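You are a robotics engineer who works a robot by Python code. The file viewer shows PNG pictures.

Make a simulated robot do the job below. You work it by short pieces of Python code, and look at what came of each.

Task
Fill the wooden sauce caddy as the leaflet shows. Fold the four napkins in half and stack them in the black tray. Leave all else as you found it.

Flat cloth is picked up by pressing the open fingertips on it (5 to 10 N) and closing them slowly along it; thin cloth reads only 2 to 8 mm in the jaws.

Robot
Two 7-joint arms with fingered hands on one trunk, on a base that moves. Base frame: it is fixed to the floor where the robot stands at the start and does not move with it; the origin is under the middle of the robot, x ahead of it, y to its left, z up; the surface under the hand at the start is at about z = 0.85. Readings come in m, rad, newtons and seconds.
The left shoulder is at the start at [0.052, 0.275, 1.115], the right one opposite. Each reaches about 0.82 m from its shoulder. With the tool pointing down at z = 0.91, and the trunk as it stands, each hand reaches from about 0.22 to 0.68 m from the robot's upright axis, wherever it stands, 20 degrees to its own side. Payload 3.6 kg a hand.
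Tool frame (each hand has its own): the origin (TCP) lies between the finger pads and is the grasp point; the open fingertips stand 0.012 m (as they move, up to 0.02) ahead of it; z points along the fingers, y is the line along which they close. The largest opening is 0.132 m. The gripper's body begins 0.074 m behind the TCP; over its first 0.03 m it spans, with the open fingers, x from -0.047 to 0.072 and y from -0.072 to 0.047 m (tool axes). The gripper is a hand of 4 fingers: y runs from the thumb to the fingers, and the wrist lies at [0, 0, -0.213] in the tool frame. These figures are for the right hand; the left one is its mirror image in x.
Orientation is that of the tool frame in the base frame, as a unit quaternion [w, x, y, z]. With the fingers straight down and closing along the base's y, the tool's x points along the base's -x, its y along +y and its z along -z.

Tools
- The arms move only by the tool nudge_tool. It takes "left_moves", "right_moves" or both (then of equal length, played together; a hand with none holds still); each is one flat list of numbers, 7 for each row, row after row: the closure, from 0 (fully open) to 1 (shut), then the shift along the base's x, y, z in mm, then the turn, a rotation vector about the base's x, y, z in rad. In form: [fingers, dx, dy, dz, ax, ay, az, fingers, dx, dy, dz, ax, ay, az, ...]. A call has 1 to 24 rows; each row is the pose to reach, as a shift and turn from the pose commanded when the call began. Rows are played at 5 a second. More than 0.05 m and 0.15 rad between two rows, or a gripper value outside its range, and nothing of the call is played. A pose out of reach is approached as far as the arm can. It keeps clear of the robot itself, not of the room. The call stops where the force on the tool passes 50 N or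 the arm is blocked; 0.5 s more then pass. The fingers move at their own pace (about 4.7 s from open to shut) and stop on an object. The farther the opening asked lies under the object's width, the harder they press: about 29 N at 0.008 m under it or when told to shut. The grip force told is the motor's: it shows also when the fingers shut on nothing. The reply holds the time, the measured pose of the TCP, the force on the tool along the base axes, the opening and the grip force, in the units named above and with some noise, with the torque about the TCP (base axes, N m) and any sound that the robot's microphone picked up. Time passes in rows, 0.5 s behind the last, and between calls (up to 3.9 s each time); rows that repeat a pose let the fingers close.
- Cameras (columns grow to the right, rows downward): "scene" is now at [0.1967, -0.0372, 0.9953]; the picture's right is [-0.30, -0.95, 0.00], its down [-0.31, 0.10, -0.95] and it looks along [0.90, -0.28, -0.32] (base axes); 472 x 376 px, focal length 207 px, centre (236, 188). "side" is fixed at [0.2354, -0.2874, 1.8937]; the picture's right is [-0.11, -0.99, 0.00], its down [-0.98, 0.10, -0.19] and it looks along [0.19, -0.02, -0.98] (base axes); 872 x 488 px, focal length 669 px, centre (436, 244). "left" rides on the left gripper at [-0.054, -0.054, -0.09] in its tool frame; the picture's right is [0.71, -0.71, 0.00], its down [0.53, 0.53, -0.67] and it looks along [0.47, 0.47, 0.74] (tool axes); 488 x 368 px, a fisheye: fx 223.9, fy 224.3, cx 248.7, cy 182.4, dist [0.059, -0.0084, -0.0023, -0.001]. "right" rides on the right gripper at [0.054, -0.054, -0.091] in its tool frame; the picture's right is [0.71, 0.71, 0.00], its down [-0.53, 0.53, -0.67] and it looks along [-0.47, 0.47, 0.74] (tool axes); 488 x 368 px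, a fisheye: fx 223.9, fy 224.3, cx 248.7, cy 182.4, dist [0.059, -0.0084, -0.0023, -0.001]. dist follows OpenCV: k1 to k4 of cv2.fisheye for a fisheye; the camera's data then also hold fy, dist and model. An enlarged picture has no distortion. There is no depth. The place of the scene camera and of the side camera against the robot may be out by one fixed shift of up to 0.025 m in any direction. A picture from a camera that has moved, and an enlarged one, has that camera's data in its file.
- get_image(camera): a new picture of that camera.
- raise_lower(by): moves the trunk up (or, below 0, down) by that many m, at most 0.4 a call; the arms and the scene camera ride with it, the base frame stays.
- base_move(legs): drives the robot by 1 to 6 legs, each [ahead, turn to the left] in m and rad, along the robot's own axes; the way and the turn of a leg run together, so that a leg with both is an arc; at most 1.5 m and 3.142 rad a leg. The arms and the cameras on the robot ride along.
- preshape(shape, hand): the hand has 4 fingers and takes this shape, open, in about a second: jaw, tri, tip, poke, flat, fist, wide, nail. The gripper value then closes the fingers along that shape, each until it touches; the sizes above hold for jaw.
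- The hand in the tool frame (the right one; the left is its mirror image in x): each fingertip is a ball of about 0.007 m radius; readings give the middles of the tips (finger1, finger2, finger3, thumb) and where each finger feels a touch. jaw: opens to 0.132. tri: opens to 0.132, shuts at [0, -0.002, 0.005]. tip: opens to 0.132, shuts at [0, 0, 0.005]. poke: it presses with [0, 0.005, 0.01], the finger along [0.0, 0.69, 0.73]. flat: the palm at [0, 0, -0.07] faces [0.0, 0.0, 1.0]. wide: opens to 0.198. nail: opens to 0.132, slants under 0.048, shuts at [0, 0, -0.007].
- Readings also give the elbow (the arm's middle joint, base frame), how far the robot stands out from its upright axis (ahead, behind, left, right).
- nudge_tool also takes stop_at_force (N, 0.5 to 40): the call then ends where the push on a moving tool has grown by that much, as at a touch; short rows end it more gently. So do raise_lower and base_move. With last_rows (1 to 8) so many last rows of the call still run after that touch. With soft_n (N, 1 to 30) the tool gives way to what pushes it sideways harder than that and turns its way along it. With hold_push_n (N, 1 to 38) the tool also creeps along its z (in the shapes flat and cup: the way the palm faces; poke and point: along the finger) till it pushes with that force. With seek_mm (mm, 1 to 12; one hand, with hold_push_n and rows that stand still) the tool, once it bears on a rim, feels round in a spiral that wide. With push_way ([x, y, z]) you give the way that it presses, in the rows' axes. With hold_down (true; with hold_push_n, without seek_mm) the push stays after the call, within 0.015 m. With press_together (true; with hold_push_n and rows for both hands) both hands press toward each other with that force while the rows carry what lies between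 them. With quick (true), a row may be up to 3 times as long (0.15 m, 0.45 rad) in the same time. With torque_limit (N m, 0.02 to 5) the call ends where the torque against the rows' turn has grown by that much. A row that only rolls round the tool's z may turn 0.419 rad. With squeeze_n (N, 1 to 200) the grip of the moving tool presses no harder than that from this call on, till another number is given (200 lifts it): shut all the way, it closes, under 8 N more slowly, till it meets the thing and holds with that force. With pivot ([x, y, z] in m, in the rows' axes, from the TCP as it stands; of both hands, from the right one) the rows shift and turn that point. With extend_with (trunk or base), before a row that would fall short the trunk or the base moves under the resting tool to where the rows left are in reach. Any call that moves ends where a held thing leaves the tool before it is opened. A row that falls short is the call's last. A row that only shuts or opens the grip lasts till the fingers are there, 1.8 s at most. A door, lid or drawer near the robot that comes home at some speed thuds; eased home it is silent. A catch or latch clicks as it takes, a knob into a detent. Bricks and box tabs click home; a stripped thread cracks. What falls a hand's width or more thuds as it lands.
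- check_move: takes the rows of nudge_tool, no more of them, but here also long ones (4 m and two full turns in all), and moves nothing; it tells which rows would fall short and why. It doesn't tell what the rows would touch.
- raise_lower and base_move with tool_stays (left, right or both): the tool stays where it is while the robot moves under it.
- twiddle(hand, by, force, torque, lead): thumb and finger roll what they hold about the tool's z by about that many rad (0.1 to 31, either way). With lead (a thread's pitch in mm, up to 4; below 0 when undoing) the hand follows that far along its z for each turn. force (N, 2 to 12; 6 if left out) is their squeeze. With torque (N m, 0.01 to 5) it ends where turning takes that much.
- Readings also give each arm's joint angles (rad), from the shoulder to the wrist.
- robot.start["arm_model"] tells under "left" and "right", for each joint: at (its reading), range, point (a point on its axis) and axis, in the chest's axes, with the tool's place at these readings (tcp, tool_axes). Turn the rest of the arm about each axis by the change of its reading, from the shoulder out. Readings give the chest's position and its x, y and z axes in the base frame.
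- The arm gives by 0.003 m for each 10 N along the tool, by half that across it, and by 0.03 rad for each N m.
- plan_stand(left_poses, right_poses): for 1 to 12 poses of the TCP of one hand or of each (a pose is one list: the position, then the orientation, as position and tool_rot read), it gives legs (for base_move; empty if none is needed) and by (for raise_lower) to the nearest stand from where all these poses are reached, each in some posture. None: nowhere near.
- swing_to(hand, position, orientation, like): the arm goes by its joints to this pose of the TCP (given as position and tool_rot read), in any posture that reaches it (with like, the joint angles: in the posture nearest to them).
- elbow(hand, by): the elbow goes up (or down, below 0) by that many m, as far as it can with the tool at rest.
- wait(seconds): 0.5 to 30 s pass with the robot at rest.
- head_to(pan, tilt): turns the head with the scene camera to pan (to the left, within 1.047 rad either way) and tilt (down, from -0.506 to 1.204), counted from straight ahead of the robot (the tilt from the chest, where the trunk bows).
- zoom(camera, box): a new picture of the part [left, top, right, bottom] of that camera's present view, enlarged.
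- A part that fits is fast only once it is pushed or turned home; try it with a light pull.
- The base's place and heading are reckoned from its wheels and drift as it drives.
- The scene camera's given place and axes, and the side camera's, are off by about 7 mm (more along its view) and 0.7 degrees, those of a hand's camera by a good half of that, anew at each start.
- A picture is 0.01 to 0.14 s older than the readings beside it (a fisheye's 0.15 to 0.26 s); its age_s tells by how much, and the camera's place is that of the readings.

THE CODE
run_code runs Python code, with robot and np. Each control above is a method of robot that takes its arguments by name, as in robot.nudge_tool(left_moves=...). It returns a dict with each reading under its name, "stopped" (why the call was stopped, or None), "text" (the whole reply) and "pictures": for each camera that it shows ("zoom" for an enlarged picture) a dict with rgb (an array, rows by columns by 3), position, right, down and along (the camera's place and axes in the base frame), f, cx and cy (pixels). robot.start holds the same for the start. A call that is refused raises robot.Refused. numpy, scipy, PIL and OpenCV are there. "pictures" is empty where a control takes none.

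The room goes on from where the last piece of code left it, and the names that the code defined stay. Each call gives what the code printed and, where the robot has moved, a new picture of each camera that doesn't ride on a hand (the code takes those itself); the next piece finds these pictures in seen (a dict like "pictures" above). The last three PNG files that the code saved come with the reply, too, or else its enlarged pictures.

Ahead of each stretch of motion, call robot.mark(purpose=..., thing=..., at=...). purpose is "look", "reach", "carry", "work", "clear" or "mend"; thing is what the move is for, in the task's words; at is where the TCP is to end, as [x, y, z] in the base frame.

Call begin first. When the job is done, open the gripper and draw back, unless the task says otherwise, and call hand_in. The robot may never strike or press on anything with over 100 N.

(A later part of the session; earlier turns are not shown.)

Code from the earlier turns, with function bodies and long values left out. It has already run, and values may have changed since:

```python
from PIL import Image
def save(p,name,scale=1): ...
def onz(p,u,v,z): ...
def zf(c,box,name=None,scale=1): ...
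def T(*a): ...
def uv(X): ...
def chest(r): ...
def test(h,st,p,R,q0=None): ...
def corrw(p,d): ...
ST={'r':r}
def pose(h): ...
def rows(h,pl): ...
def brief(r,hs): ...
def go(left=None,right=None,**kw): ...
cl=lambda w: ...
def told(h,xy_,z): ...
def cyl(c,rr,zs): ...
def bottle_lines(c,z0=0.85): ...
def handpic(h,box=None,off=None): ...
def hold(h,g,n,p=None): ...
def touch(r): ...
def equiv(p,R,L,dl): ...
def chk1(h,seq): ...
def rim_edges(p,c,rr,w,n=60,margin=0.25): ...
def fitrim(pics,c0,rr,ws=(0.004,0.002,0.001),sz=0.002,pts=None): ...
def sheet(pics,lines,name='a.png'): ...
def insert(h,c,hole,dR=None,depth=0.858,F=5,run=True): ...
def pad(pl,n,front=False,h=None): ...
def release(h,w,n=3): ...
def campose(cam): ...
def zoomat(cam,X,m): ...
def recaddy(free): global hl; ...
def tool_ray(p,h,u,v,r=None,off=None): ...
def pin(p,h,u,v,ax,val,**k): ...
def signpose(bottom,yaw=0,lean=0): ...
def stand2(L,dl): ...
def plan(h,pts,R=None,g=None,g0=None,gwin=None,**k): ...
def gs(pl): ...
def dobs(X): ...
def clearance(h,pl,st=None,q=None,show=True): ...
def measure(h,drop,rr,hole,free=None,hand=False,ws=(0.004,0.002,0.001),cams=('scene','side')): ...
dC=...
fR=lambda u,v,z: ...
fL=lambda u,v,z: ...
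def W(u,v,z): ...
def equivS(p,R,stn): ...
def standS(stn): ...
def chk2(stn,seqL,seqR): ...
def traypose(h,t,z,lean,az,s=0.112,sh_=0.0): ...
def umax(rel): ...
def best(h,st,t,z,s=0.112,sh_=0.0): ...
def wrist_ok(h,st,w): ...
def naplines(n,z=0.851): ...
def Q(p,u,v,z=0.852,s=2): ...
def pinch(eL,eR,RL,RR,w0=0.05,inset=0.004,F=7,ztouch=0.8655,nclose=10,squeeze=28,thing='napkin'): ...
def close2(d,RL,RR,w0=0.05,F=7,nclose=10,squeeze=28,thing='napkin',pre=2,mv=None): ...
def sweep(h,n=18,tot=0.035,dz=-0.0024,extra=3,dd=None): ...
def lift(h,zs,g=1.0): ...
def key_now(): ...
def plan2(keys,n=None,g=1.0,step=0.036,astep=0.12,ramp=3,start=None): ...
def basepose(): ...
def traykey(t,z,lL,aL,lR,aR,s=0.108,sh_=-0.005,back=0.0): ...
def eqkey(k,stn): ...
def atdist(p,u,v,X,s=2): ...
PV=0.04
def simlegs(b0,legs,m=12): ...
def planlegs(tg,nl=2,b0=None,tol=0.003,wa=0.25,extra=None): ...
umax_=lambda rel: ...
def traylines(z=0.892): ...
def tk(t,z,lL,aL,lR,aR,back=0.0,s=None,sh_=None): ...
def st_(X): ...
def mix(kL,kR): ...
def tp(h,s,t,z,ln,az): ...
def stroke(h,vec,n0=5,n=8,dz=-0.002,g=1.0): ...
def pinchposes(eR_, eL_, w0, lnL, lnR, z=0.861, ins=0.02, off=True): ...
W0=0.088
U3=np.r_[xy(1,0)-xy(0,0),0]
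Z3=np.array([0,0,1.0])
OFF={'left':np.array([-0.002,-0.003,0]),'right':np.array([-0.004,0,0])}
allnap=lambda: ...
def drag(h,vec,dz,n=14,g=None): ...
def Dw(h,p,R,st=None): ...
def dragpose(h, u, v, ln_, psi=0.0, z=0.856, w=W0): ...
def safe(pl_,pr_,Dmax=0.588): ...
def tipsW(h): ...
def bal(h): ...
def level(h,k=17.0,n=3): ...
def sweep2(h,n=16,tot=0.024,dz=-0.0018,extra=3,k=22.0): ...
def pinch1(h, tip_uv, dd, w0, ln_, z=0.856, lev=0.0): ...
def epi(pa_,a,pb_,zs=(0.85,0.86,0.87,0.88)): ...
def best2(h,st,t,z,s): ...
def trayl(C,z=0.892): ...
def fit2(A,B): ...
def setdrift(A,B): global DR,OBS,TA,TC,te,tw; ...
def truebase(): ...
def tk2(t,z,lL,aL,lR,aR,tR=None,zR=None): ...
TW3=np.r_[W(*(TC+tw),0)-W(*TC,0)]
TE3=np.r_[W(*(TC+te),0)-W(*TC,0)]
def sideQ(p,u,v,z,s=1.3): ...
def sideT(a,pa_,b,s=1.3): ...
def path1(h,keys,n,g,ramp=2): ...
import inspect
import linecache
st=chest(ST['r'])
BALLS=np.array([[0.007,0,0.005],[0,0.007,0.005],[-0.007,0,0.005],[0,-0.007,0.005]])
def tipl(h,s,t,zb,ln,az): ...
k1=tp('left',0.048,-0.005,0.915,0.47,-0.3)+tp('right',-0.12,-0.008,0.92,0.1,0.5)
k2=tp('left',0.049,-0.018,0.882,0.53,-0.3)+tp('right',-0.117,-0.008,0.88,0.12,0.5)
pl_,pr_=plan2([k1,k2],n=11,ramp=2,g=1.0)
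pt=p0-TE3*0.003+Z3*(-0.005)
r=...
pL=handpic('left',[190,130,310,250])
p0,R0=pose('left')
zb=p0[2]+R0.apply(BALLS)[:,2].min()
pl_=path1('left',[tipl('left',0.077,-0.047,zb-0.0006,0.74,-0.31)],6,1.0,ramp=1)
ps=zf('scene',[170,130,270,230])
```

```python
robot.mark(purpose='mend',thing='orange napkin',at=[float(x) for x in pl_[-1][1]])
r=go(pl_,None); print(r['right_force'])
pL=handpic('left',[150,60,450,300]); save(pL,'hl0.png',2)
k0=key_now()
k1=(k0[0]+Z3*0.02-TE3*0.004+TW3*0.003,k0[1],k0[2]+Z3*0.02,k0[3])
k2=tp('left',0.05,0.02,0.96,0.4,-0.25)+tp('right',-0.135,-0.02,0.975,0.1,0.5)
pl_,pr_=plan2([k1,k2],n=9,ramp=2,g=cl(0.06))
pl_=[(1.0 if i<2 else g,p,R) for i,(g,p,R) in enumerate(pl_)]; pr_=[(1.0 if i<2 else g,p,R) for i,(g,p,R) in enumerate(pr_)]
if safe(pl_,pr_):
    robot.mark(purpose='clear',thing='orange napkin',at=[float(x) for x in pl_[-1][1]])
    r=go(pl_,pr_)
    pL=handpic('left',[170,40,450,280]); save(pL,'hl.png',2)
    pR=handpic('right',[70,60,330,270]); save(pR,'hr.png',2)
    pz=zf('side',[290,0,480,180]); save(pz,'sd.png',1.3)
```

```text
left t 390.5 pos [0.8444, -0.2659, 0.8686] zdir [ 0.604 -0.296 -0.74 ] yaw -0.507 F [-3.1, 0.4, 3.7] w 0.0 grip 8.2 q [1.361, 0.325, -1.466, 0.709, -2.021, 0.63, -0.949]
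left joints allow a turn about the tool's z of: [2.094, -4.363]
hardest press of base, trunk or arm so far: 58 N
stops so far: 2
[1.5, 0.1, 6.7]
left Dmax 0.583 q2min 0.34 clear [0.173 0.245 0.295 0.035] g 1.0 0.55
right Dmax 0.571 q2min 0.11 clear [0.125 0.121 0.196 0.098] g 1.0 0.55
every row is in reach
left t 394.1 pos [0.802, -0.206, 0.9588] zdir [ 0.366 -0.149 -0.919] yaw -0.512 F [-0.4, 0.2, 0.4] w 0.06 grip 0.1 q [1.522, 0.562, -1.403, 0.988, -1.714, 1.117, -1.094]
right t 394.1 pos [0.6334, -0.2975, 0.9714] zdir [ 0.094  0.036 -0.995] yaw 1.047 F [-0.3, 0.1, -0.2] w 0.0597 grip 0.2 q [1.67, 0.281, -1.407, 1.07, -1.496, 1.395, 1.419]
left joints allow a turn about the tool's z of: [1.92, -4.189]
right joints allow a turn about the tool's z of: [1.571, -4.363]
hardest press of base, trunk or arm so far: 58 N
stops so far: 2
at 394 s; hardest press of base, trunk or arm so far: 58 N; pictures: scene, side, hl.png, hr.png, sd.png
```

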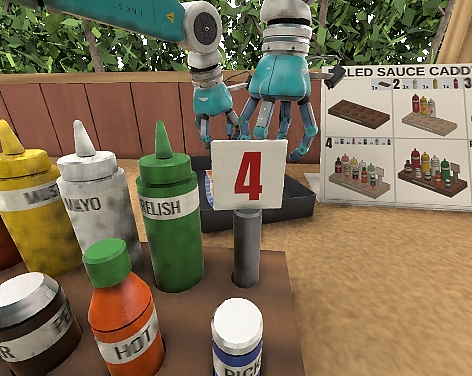

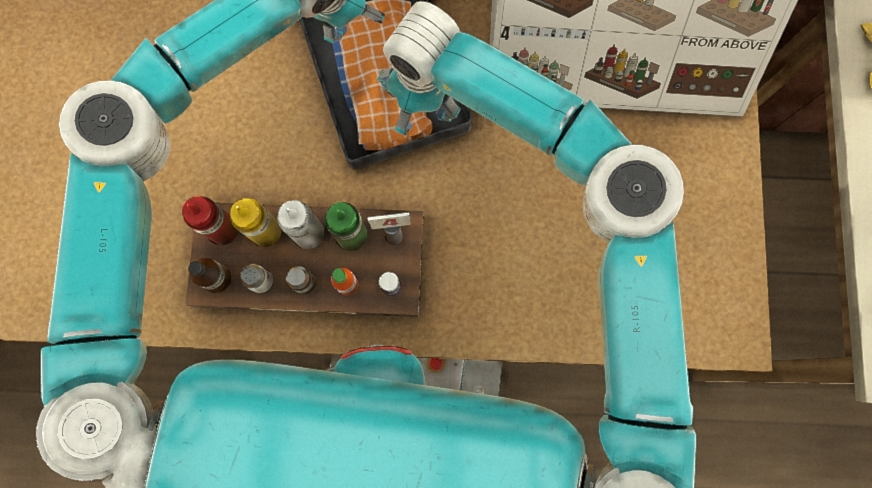

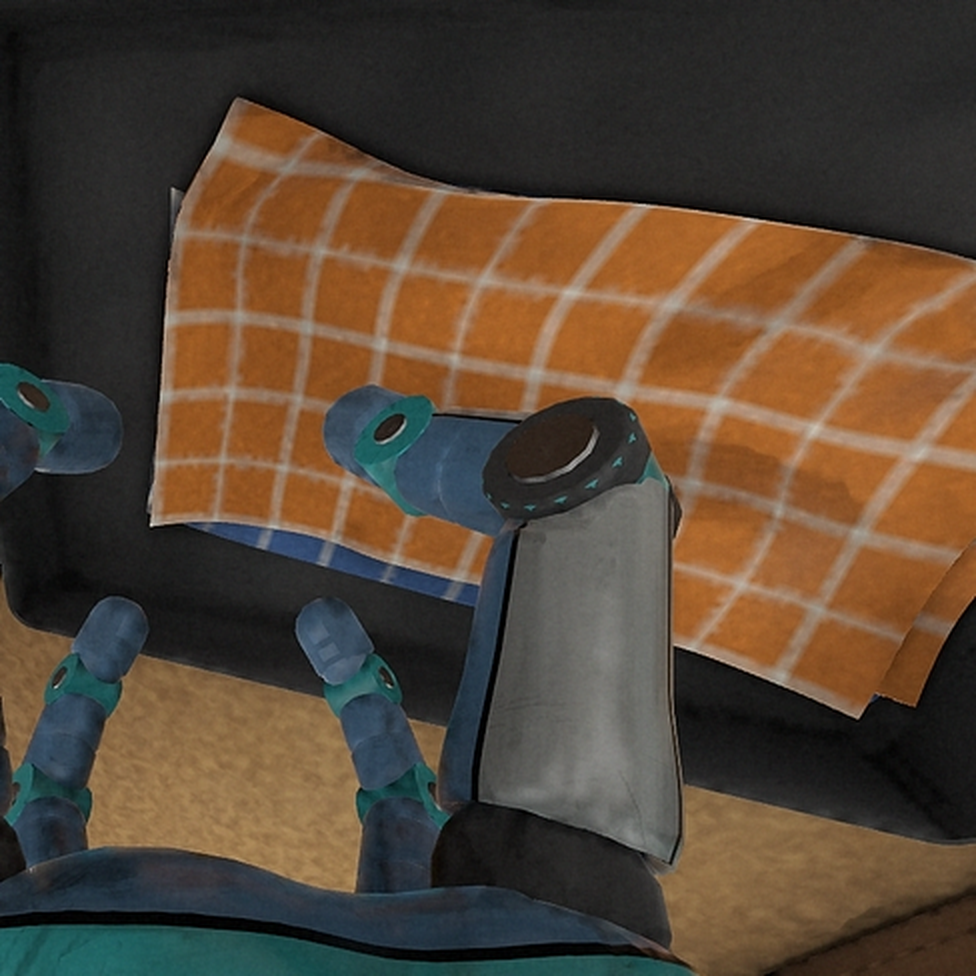

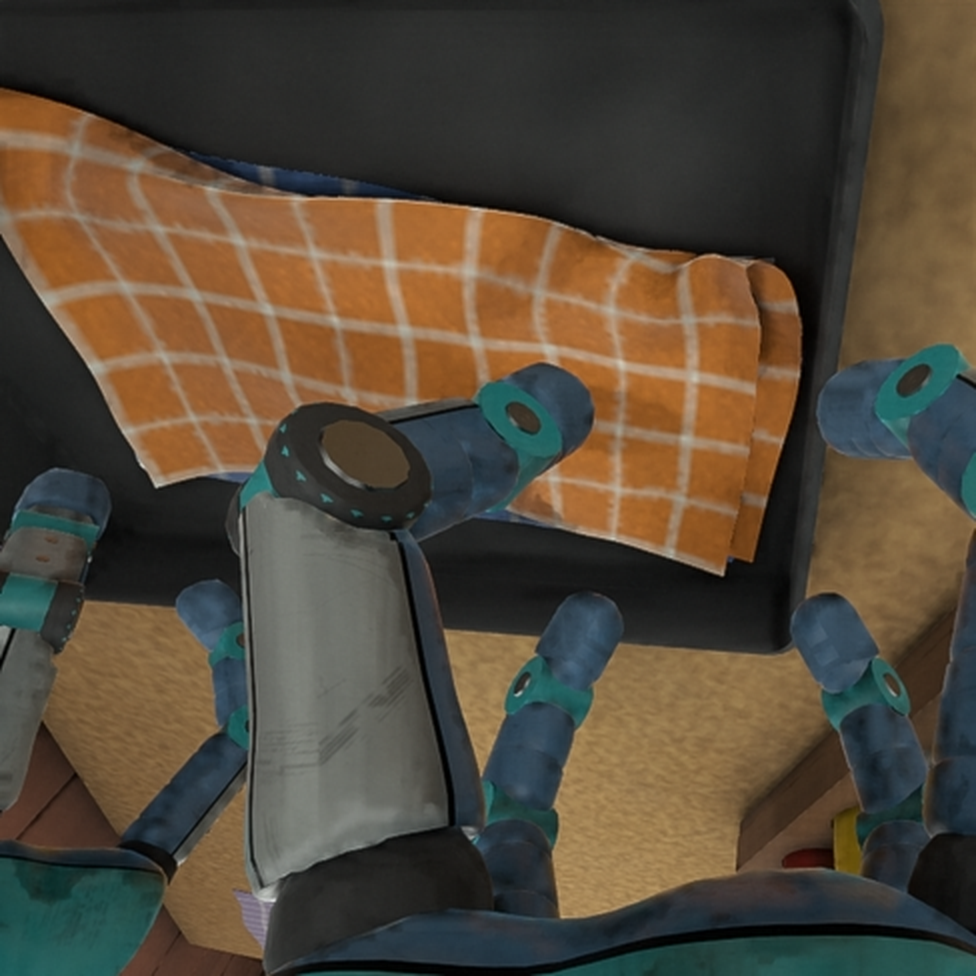

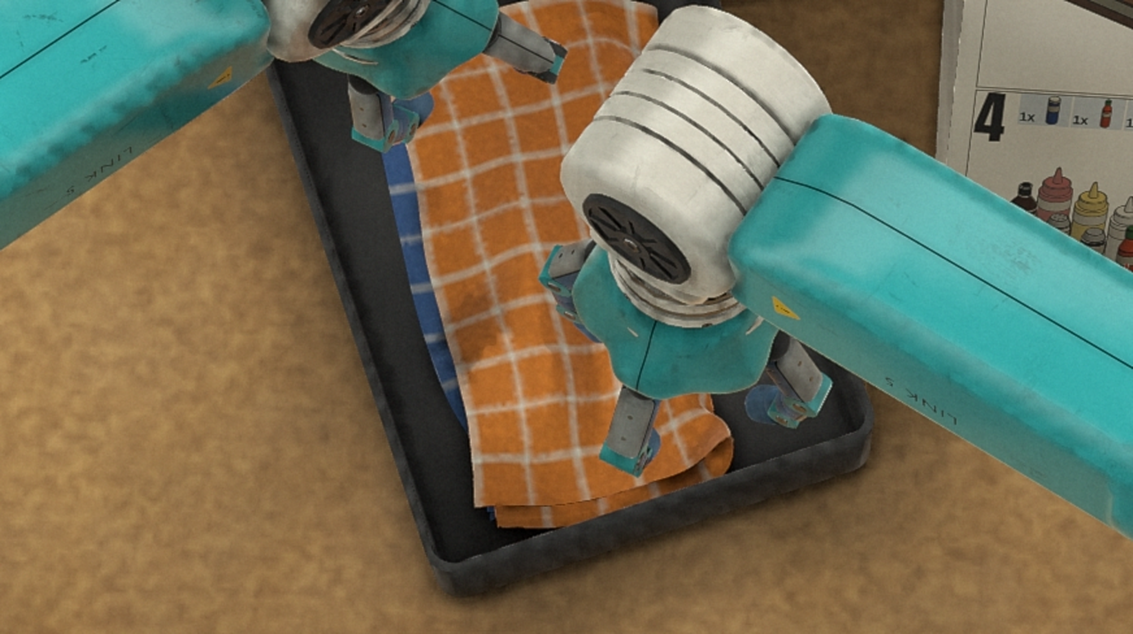

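```python
for nm,a,b in(('far top',(151,526),(158,487)),('near top',(860,718),(724,576)),('near bottom',(916,708),(754,563)),('l5s1',(272,178),(71,171)),('l4s1',(246,240),(78,212)),('l3s1',(237,320),(125,287)),('l2s1',(231,394),(163,357)),('l1s1',(224,463),(199,420)),('l5s2',(348,181),(133,163)),('l4s2',(319,252),(147,220)),('l4s3',(402,268),(233,241)),('l4s5',(568,296),(392,265))):
    X,e=T((pL,2,*a),(pR,2,*b)); print(nm,st_(X),round(X[2],4),e)
for nm,a,z in(('far fold',(238,98),0.862),('l5 edge',(216,146),0.866),('l4 edge',(178,233),0.866),('blue bit',(172,187),0.856)): print(nm,st_(onz(pL,a[0]/2,a[1]/2,z)))
p2=handpic('left',[185,60,275,200]); save(p2,'a.png',2)
p3=handpic('right',[50,60,140,190]); save(p3,'b.png',2)
im=Image.open('hl0.png'); im.save('c.png')
```

```text
far top [0.113 0.06 ] 0.8599 [1.7 1.7]
near top [-0.1311  0.0783] 0.8734 [0.3 0.3]
near bottom [-0.1428  0.0722] 0.8713 [0.1 0.1]
l5s1 [ 0.0696 -0.0586] 0.8582 [3.1 3.1]
l4s1 [ 0.0791 -0.0447] 0.8537 [1.3 1.3]
l3s1 [ 0.0815 -0.0206] 0.851 [1.5 1.5]
l2s1 [0.0823 0.0045] 0.8518 [1.5 1.5]
l1s1 [0.0841 0.0314] 0.851 [1.7 1.7]
l5s2 [ 0.0476 -0.0594] 0.8572 [1.3 1.3]
l4s2 [ 0.0547 -0.0424] 0.855 [0.3 0.3]
l4s3 [ 0.028  -0.0379] 0.8562 [1. 1.]
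l4s5 [-0.0206 -0.0317] 0.8532 [1.4 1.4]
far fold [ 0.0819 -0.0795]
l5 edge [ 0.0869 -0.0679]
l4 edge [ 0.0989 -0.0463]
blue bit [ 0.1051 -0.0599]
at 394 s; hardest press of base, trunk or arm so far: 58 N; pictures: a.png, b.png, c.png
```

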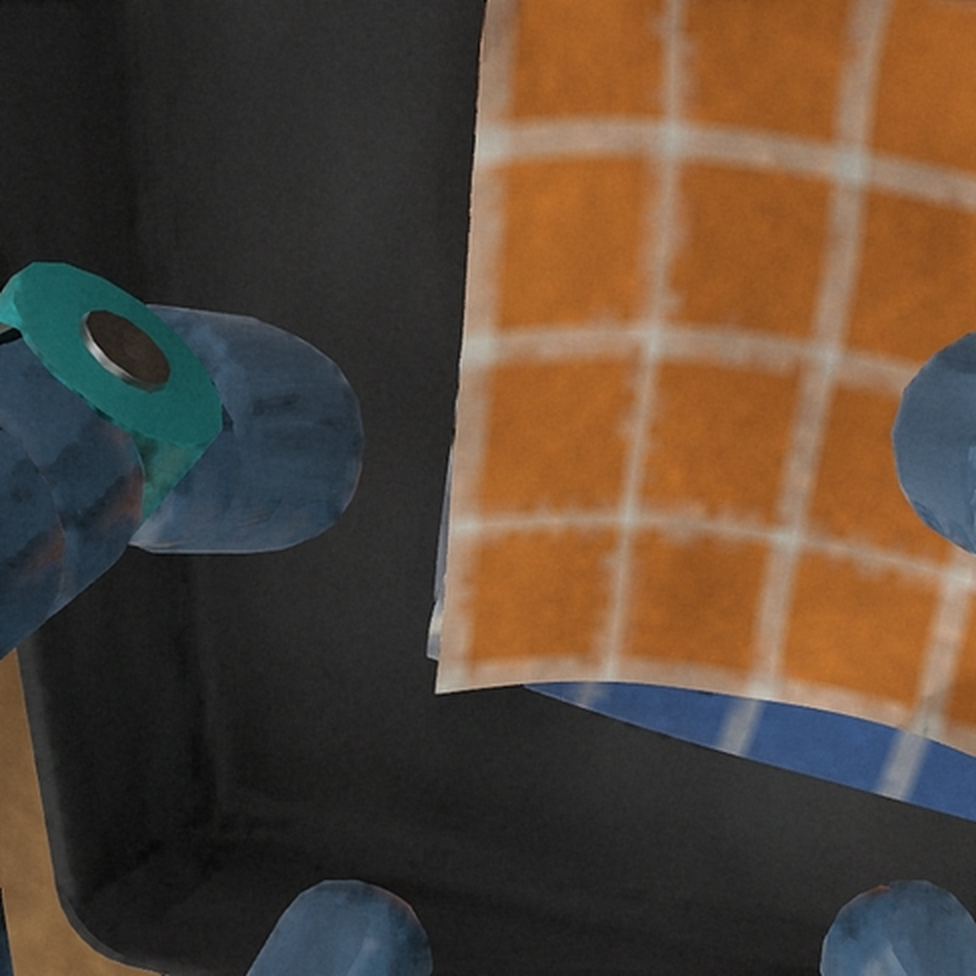

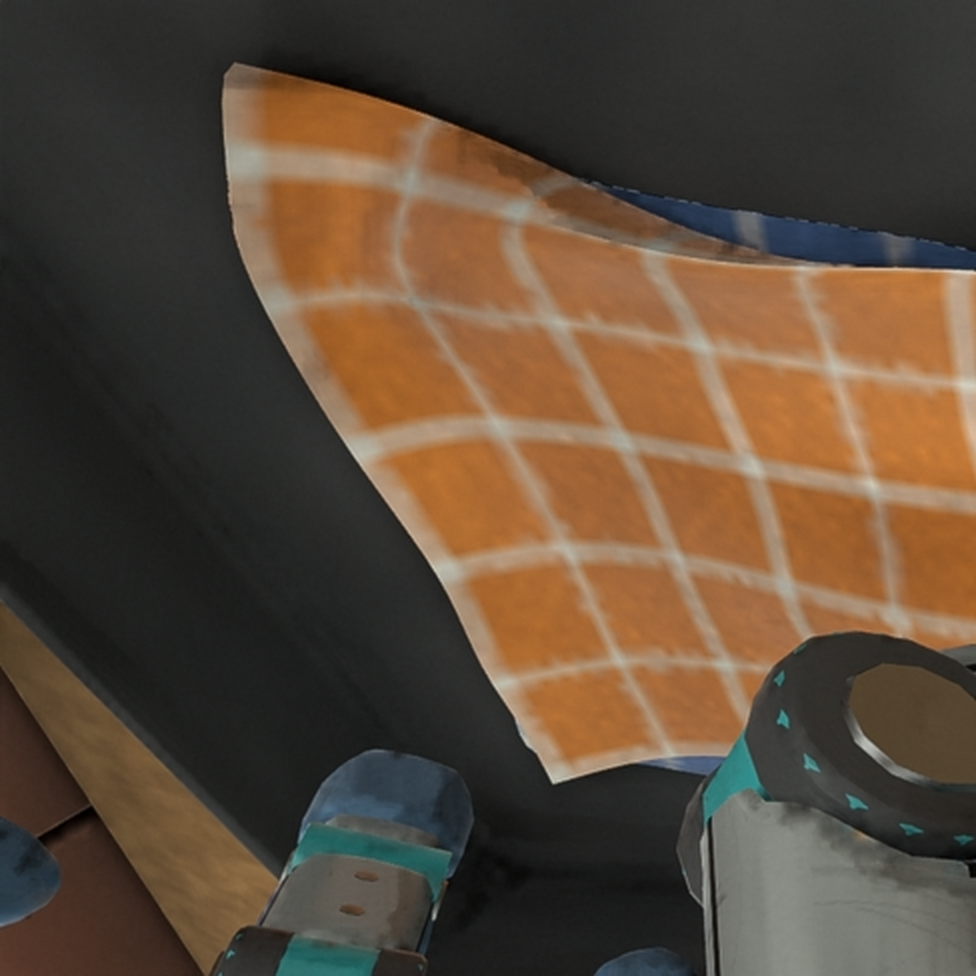

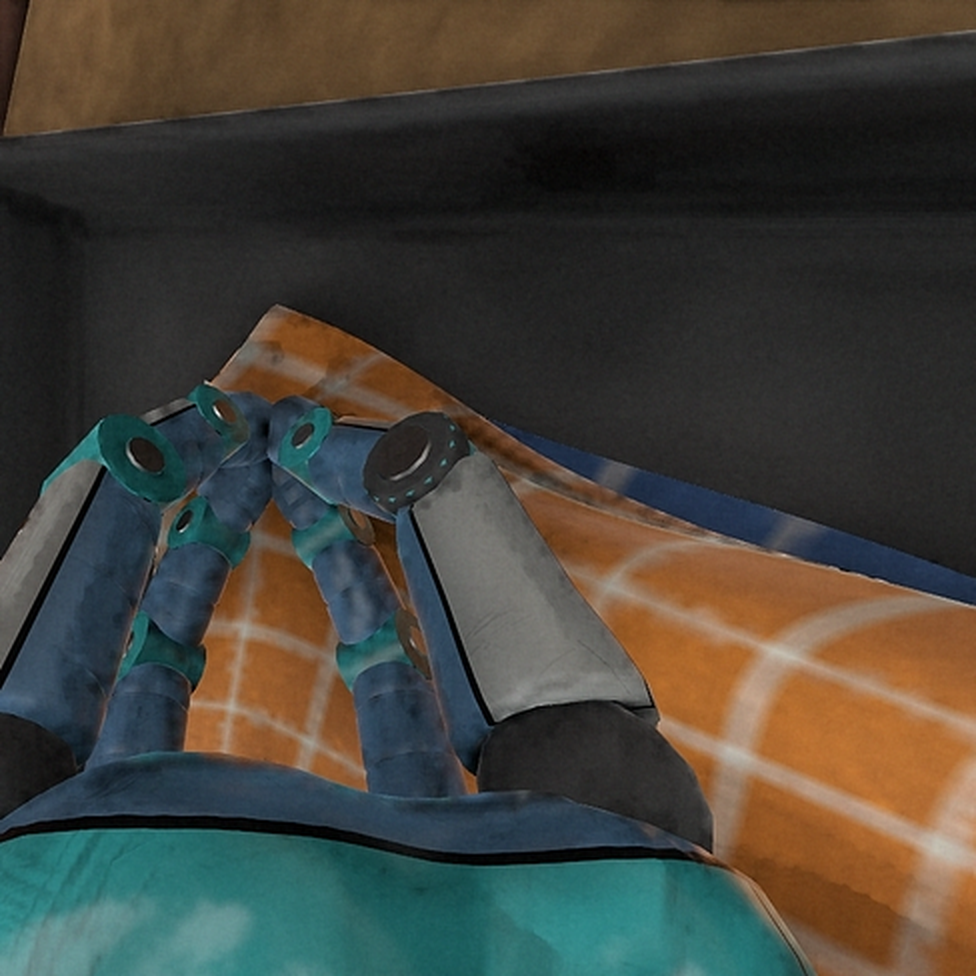

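```python
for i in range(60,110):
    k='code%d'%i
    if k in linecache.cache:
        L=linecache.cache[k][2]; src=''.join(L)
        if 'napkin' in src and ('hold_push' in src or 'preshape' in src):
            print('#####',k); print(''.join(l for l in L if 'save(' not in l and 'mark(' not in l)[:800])
print(truebase(),basepose(),W0,PV)
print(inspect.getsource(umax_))
```

```text
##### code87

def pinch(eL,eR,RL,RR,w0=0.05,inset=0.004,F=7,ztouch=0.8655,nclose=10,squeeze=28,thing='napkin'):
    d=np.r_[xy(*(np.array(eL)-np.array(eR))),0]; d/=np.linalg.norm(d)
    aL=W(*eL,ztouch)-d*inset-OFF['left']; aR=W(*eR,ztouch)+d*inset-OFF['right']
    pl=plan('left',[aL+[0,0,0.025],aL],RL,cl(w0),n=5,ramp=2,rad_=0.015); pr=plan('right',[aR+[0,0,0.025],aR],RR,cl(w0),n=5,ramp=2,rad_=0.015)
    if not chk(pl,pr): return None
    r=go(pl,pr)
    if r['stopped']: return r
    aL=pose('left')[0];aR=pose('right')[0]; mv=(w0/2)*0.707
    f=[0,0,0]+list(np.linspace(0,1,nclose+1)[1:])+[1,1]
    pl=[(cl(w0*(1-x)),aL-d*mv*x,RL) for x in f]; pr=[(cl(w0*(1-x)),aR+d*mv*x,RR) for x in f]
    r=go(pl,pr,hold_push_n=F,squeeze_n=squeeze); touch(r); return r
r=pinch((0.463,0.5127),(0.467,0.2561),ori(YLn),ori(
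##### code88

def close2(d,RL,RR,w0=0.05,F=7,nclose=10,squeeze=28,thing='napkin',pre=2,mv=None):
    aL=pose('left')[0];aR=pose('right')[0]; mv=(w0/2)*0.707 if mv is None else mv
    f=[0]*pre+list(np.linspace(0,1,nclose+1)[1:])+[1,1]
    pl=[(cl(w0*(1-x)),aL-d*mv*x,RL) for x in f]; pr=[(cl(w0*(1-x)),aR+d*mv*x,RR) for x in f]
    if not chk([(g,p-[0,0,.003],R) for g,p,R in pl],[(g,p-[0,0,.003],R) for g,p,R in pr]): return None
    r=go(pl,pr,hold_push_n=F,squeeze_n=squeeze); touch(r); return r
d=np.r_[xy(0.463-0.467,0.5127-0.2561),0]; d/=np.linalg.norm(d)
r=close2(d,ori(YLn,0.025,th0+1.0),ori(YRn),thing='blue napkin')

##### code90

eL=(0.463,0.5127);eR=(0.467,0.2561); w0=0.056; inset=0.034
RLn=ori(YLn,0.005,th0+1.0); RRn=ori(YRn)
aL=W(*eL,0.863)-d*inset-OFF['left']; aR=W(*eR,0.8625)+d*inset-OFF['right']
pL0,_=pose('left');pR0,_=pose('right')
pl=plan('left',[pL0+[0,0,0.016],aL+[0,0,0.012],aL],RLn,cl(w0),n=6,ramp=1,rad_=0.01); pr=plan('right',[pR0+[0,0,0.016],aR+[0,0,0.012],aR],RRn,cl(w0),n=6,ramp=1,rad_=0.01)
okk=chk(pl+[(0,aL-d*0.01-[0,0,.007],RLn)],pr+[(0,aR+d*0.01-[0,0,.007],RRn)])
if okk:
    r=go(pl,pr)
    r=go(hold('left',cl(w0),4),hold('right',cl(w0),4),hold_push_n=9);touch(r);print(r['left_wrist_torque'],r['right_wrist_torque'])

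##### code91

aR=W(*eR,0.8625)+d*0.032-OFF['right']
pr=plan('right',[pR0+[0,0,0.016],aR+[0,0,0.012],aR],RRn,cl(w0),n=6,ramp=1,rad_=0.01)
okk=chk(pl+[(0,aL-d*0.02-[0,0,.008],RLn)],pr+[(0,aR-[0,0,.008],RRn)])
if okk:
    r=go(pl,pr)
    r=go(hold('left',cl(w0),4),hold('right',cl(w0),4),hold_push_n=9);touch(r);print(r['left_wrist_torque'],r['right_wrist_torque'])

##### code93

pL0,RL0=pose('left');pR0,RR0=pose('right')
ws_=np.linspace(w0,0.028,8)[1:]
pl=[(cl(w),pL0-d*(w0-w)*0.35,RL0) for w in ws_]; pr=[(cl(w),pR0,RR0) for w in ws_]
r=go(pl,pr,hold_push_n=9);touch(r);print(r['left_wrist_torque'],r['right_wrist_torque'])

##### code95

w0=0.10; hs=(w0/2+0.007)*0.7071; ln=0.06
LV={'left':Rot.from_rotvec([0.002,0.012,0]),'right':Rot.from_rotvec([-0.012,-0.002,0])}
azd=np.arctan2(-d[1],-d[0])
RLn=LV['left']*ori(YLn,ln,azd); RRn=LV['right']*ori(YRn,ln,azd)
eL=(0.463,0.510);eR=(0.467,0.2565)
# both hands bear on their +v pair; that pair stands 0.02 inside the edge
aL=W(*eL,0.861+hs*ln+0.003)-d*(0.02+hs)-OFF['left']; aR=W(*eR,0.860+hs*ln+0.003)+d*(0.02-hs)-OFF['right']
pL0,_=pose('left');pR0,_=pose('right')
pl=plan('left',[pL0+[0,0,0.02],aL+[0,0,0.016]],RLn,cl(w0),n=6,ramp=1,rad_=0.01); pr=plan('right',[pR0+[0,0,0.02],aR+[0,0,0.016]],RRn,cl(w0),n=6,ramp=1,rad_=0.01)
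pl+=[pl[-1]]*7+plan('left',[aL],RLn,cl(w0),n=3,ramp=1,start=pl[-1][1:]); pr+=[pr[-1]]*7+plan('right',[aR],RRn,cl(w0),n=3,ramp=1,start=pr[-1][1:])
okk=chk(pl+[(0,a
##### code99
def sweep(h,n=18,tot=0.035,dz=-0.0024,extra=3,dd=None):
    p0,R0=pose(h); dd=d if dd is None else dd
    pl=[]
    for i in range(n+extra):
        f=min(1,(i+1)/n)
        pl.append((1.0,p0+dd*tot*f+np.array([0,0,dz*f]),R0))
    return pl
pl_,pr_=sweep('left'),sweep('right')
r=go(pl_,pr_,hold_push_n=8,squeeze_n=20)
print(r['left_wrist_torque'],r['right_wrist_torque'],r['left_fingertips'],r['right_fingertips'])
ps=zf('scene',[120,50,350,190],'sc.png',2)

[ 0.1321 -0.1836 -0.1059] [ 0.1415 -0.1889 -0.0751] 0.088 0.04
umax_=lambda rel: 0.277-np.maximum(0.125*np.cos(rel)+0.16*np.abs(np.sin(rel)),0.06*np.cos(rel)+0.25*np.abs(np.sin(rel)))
at 394 s; hardest press of base, trunk or arm so far: 58 N; pictures: none, as the robot has not moved
```

```python
G_=(0.03,0.695,0.0); W0=0.10
(a0,Ra,a1),(b0,Rb,b1)=pinchposes((0.448,0.567),(0.463,0.823),W0,-0.07,-0.07,ins=0.02)
print(uv(a0),a0[2],uv(b0),b0[2],uv(a1),uv(b1))
an=DR[2]
kG=eqkey((np.r_[a0[:2],1.095]+0.02*U3,Ra,np.r_[b0[:2],1.095]+0.02*U3,Rb),G_)
k0=key_now()
k1=tp('left',0.02,0.05,1.07,0.25,-0.2)+tp('right',-0.14,-0.05,1.07,0.06,0.5)
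pl_,pr_=plan2([k1,kG],g=cl(W0)); print(len(pl_),uv(kG[0]),uv(kG[2]))
safe(pl_,pr_)
for s_ in planlegs((0.03,0.66,0.0),4,b0=truebase(),tol=0.0,extra=lambda S_:np.where(S_[:,1]>0.45,0.04-S_[:,0],1.0)): print(np.round(s_[0],3),np.round(s_[1],3))
from scipy.optimize import fsolve
f=lambda x: simlegs(truebase(),[[-0.285,0],[0,x[0]],[x[1],0],[0.15,0.106-x[0]]])[-1][:2]-[0.03,0.66]
x=fsolve(f,[1.5,0.7]); print(x); print(simlegs(truebase(),[[-0.285,0],[0,x[0]],[x[1],0],[0.15,0.106-x[0]]],m=4).round(3))
kc=eqkey(tk(-0.04,1.19,0.42,-0.3,0.30,0.35,back=0.1),tuple(basepose()))
st=chest(ST['r'])
for h,p,R in(('left',kc[0],kc[1]),('right',kc[2],kc[3])): print(h,test(h,st,p,R,np.array(ST['r'][h+'_joint angles'])))
```

```text
[0.4657 0.8461] 0.8638068075151947 [0.4508 0.5477] 0.8638068075151947 [0.4637 0.8119] [0.4528 0.5819]
16 [ 0.6073 -0.0724] [ 0.57   -0.3688]
left Dmax 0.557 q2min 0.57 clear [0.139 0.109 0.237 0.112] g 0.24 0.24
right Dmax 0.557 q2min 0.28 clear [0.132 0.124 0.206 0.169] g 0.24 0.24
every row is in reach
1.744 [-0.241 -1.468 -0.684  0.    -0.     1.551  0.044  0.022]
1.744 [-0.241 -1.468 -0.684  0.    -0.     1.551  0.044  0.023]
1.798 [-0.054 -0.431 -0.208 -1.039 -0.702  0.002  0.069  1.574]
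1.803 [-0.241 -1.465 -0.308 -0.006 -0.42   0.01   0.069  1.567]
[1.5676 0.7305]
[[ 0.061 -0.176 -0.106]
 [-0.01  -0.169 -0.106]
 [-0.08  -0.161 -0.106]
 [-0.151 -0.153 -0.106]
 [-0.15  -0.169  0.286]
 [-0.143 -0.183  0.678]
 [-0.131 -0.193  1.07 ]
 [-0.116 -0.197  1.462]
 [-0.096 -0.016  1.462]
 [-0.076  0.166  1.462]
 [-0.056  0.347  1.462]
 [-0.036  0.529  1.462]
 [-0.04   0.569  1.096]
 [-0.028  0.607  0.731]
 [-0.004  0.639  0.366]
 [ 0.031  0.66   0.   ]]
left (array([ 1.874 ,  0.6248, -1.2788,  0.972 , -1.537 ,  1.4711, -1.1138]), np.float64(8.995683391220318e-05), np.float64(0.0002164477967192437))
right (array([ 2.0038,  0.4371, -1.2376,  1.2459, -1.4042,  1.5631,  1.5759]), np.float64(3.377975962876697e-05), np.float64(8.604047754469816e-05))
at 394 s; hardest press of base, trunk or arm so far: 58 N; pictures: scene, side
```

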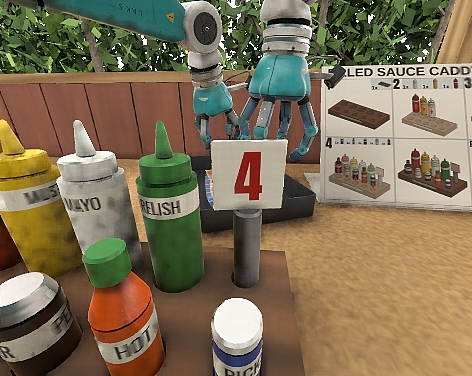

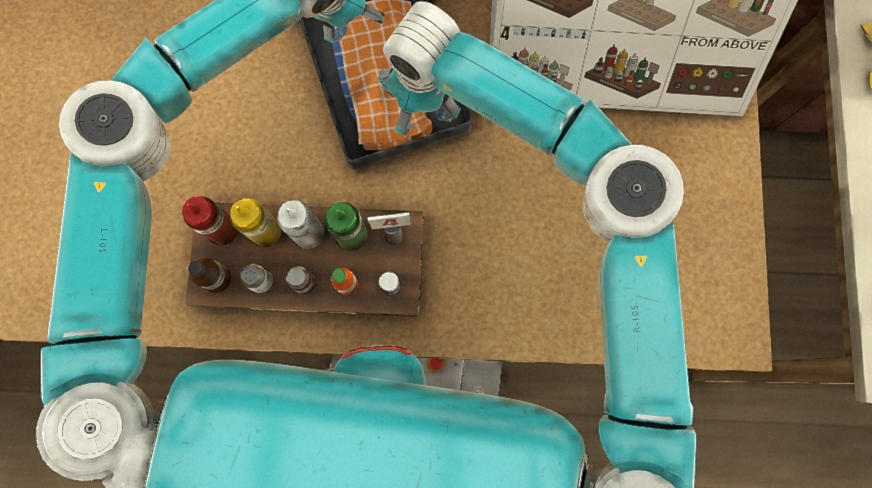

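```python
robot.mark(purpose='clear',thing='orange napkin',at=[float(x) for x in pl_[-1][1]])
r=go(pl_,pr_)
pz=zf('side',[290,0,480,180]); save(pz,'sd.png',1.3)
pL=handpic('left',[150,0,450,180]); save(pL,'hl.png',2)
if not r['stopped']:
    robot.mark(purpose='reach',thing='green napkin',at=[float(x) for x in W(0.485,0.846,1.095)])
    r=robot.base_move(legs=[[-0.285,0],[0,1.568]]); ST['r']=r; brief(r,['left','right']); print(basepose(),truebase())
    ps=campose('scene'); save(ps,'sc.png',2)
```

```text
left t 397.9 pos [0.5912, -0.1586, 1.0943] zdir [ 0.021  0.063 -0.998] yaw 0.513 F [-0.4, -0.2, 0.1] w 0.0971 grip 0.1 q [1.777, 0.86, -1.333, 1.663, -1.29, 1.669, 0.335]
right t 397.9 pos [0.5122, -0.4462, 1.0947] zdir [-0.017 -0.071 -0.997] yaw 2.076 F [0.0, 0.0, 0.1] w 0.0971 grip 0.1 q [1.709, 0.845, -1.222, 1.714, -1.326, 1.744, 0.525]
left joints allow a turn about the tool's z of: [3.316, -2.793]
right joints allow a turn about the tool's z of: [2.618, -3.491]
hardest press of base, trunk or arm so far: 58 N
stops so far: 2
left t 404.4 pos [-0.1599, 0.3179, 1.095] zdir [-0.065  0.014 -0.998] yaw 2.109 F [0.0, -0.3, 0.3] w 0.0971 grip 0.1 q [1.773, 0.866, -1.332, 1.665, -1.286, 1.672, 0.332]
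right t 404.4 pos [0.1301, 0.2474, 1.0955] zdir [ 0.07  -0.014 -0.997] yaw -2.61 F [-0.3, 0.3, 0.2] w 0.0971 grip 0.1 q [1.709, 0.838, -1.222, 1.71, -1.325, 1.744, 0.529]
hardest press of base, trunk or arm so far: 58 N
stops so far: 2
[-0.0738 -0.172   1.5229] [-0.0827 -0.16    1.4921]
at 404 s; hardest press of base, trunk or arm so far: 58 N; pictures: scene, side, sd.png, hl.png, sc.png
```

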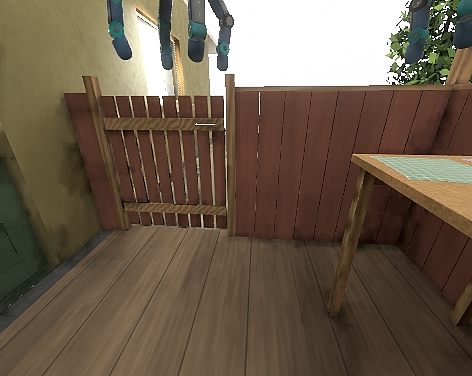

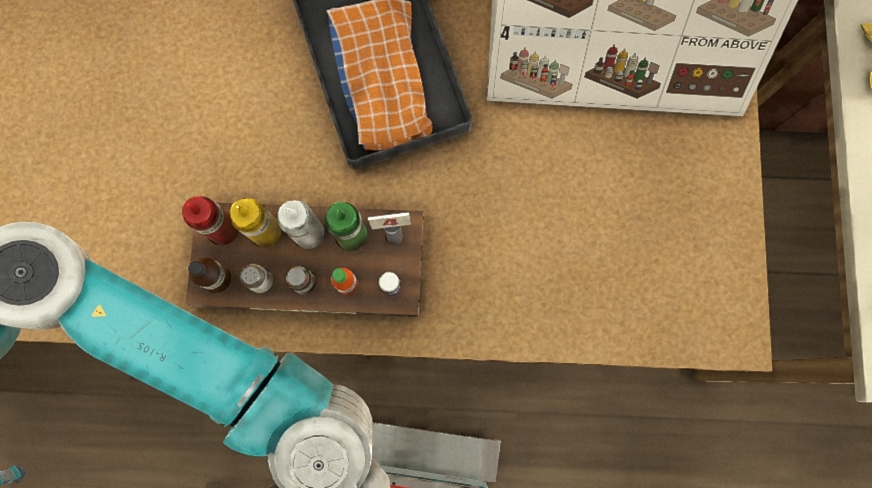

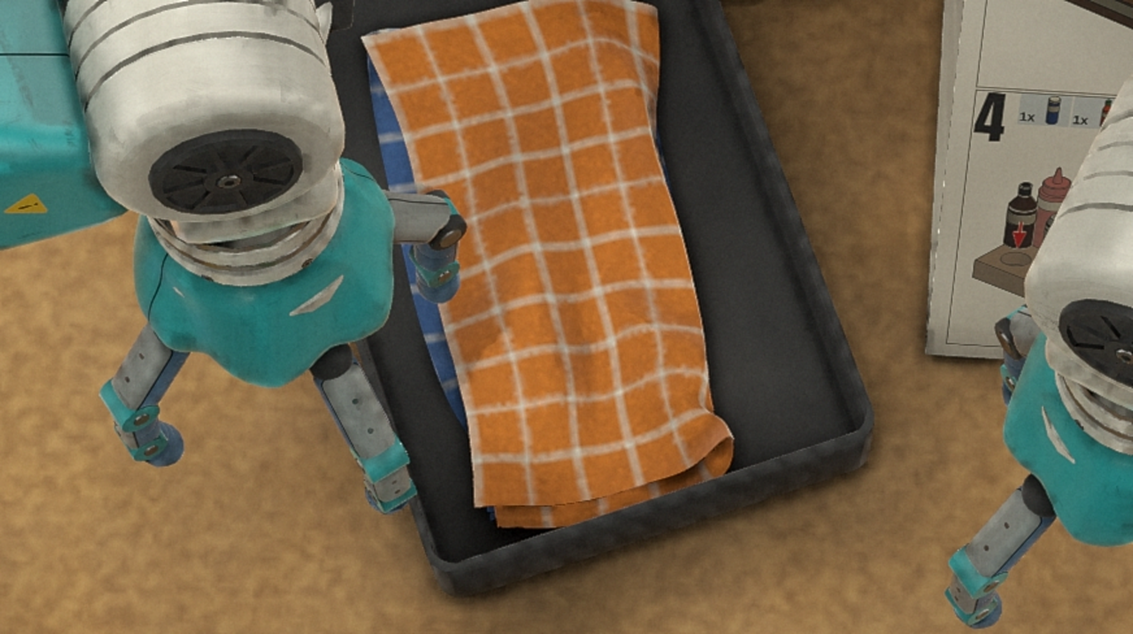

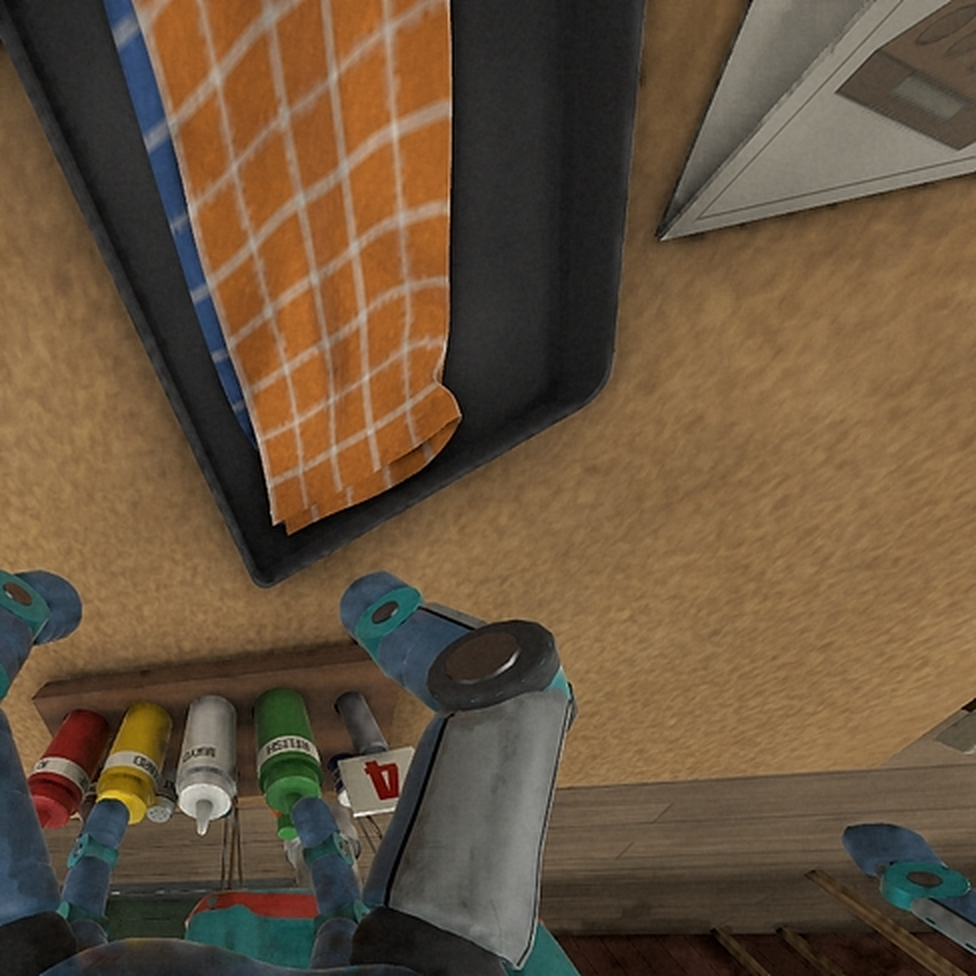

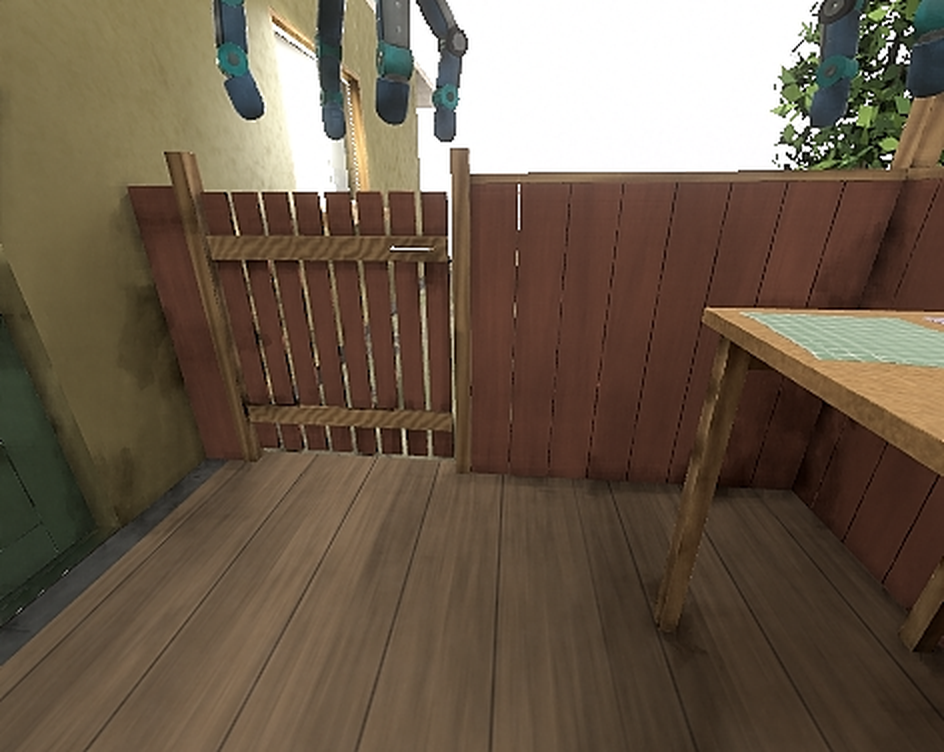

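```python
p2=corrw(zf('scene',[330,130,472,240]),dC); save(p2,'a.png',2)
Ri,ti=DR[0].T,DR[1]
tw_=lambda q: (Ri@(q-ti)).round(3)
print('leg foot',tw_(Q(ps,667,628,0.0)),'table corner',tw_(Q(ps,706,308,0.85)),'edge',tw_(Q(ps,943,445,0.85)),'green nl',tw_(Q(ps,742,314,0.851)),'green nr',tw_(Q(ps,820,359,0.851)),'fence',tw_(Q(ps,600,479,0.0)))
f=lambda x: simlegs(truebase(),[[x[0],0],[x[1],-truebase()[2]]])[-1][:2]-[0.03,0.67]
x=fsolve(f,[0.7,0.15]); print(x); S=simlegs(truebase(),[[x[0],0],[x[1],-truebase()[2]]],m=4); print(np.c_[S,umax_(S[:,2])].round(3))
```

```text
leg foot [0.313 0.844] table corner [0.254 0.888] edge [0.263 0.386] green nl [0.3   0.842] green nr [0.291 0.601] fence [0.237 1.48 ]
[0.7054 0.1408]
[[-0.069  0.016  1.492  0.023]
 [-0.055  0.192  1.492  0.023]
 [-0.041  0.367  1.492  0.023]
 [-0.027  0.543  1.492  0.023]
 [-0.032  0.581  1.119  0.026]
 [-0.023  0.618  0.746  0.063]
 [-0.001  0.649  0.373  0.102]
 [ 0.03   0.67   0.     0.152]]
at 404 s; hardest press of base, trunk or arm so far: 58 N; pictures: a.png
```

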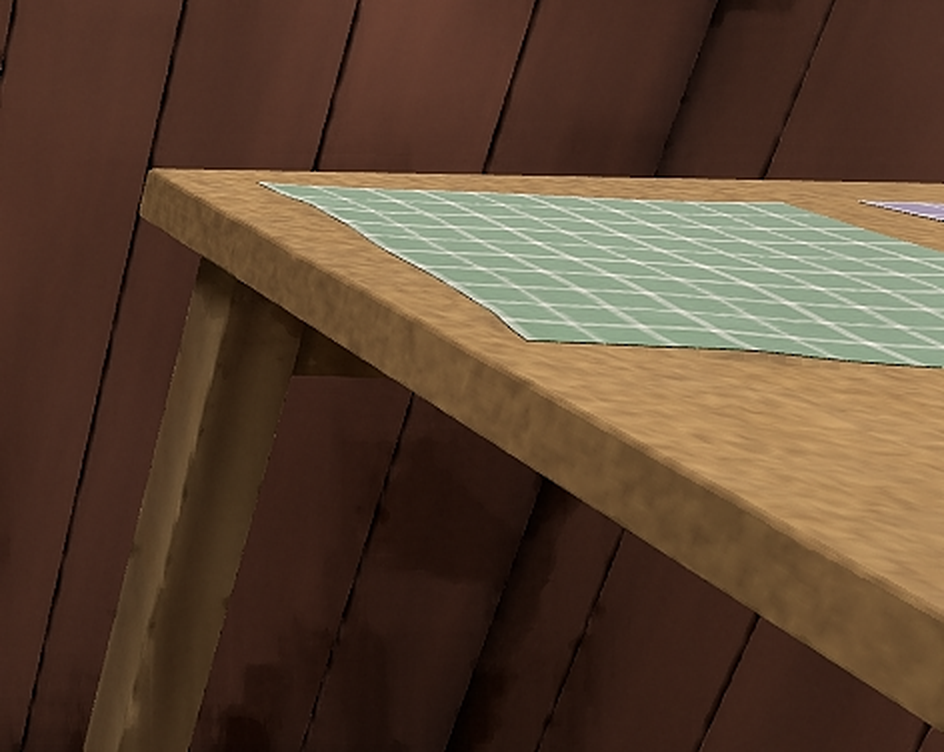

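```python
B0=np.array([-0.057,-0.18,1.475])
mk=lambda x:[[x[0],x[1]],[0.12,-B0[2]-x[1]]]
x=fsolve(lambda x: simlegs(B0,mk(x))[-1][:2]-[0.025,0.68],[0.7,0.1]); legs=np.round(mk(x),3).tolist(); print(legs); S=simlegs(B0,legs,m=4); print(np.c_[S,umax_(S[:,2])].round(3))
robot.mark(purpose='reach',thing='green napkin',at=[float(x) for x in W(0.485,0.846,1.095)])
r=robot.base_move(legs=legs); ST['r']=r; brief(r,['left','right']); print(basepose(),truebase())
r=robot.head_to(pan=0.0,tilt=0.55); ST['r']=r
ps=campose('scene'); save(ps,'sc.png',2)
pL=handpic('left'); save(pL,'hl.png',2)
pR=handpic('right'); save(pR,'hr.png',2)
```

```text
[[0.745, 0.081], [0.12, -1.556]]
[[-0.04   0.005  1.495  0.023]
 [-0.027  0.191  1.516  0.024]
 [-0.018  0.377  1.536  0.025]
 [-0.013  0.563  1.556  0.026]
 [-0.021  0.596  1.167  0.024]
 [-0.017  0.63   0.778  0.059]
 [-0.001  0.659  0.389  0.101]
 [ 0.026  0.68   0.     0.152]]
left t 412.9 pos [0.5639, 0.8681, 1.0958] zdir [ 0.007  0.062 -0.998] yaw 0.71 F [-0.9, 0.4, 0.4] w 0.0971 grip 0.1 q [1.775, 0.864, -1.33, 1.665, -1.286, 1.67, 0.333]
right t 412.9 pos [0.5434, 0.5711, 1.0958] zdir [-0.003 -0.078 -0.997] yaw 2.275 F [0.1, 0.7, 0.2] w 0.0971 grip 0.0 q [1.709, 0.84, -1.222, 1.712, -1.325, 1.745, 0.527]
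hardest press of base, trunk or arm so far: 58 N
stops so far: 2
[0.008  0.7337 0.1239] [0.027  0.7427 0.0931]
at 414 s; hardest press of base, trunk or arm so far: 58 N; pictures: scene, side, sc.png, hl.png, hr.png
```

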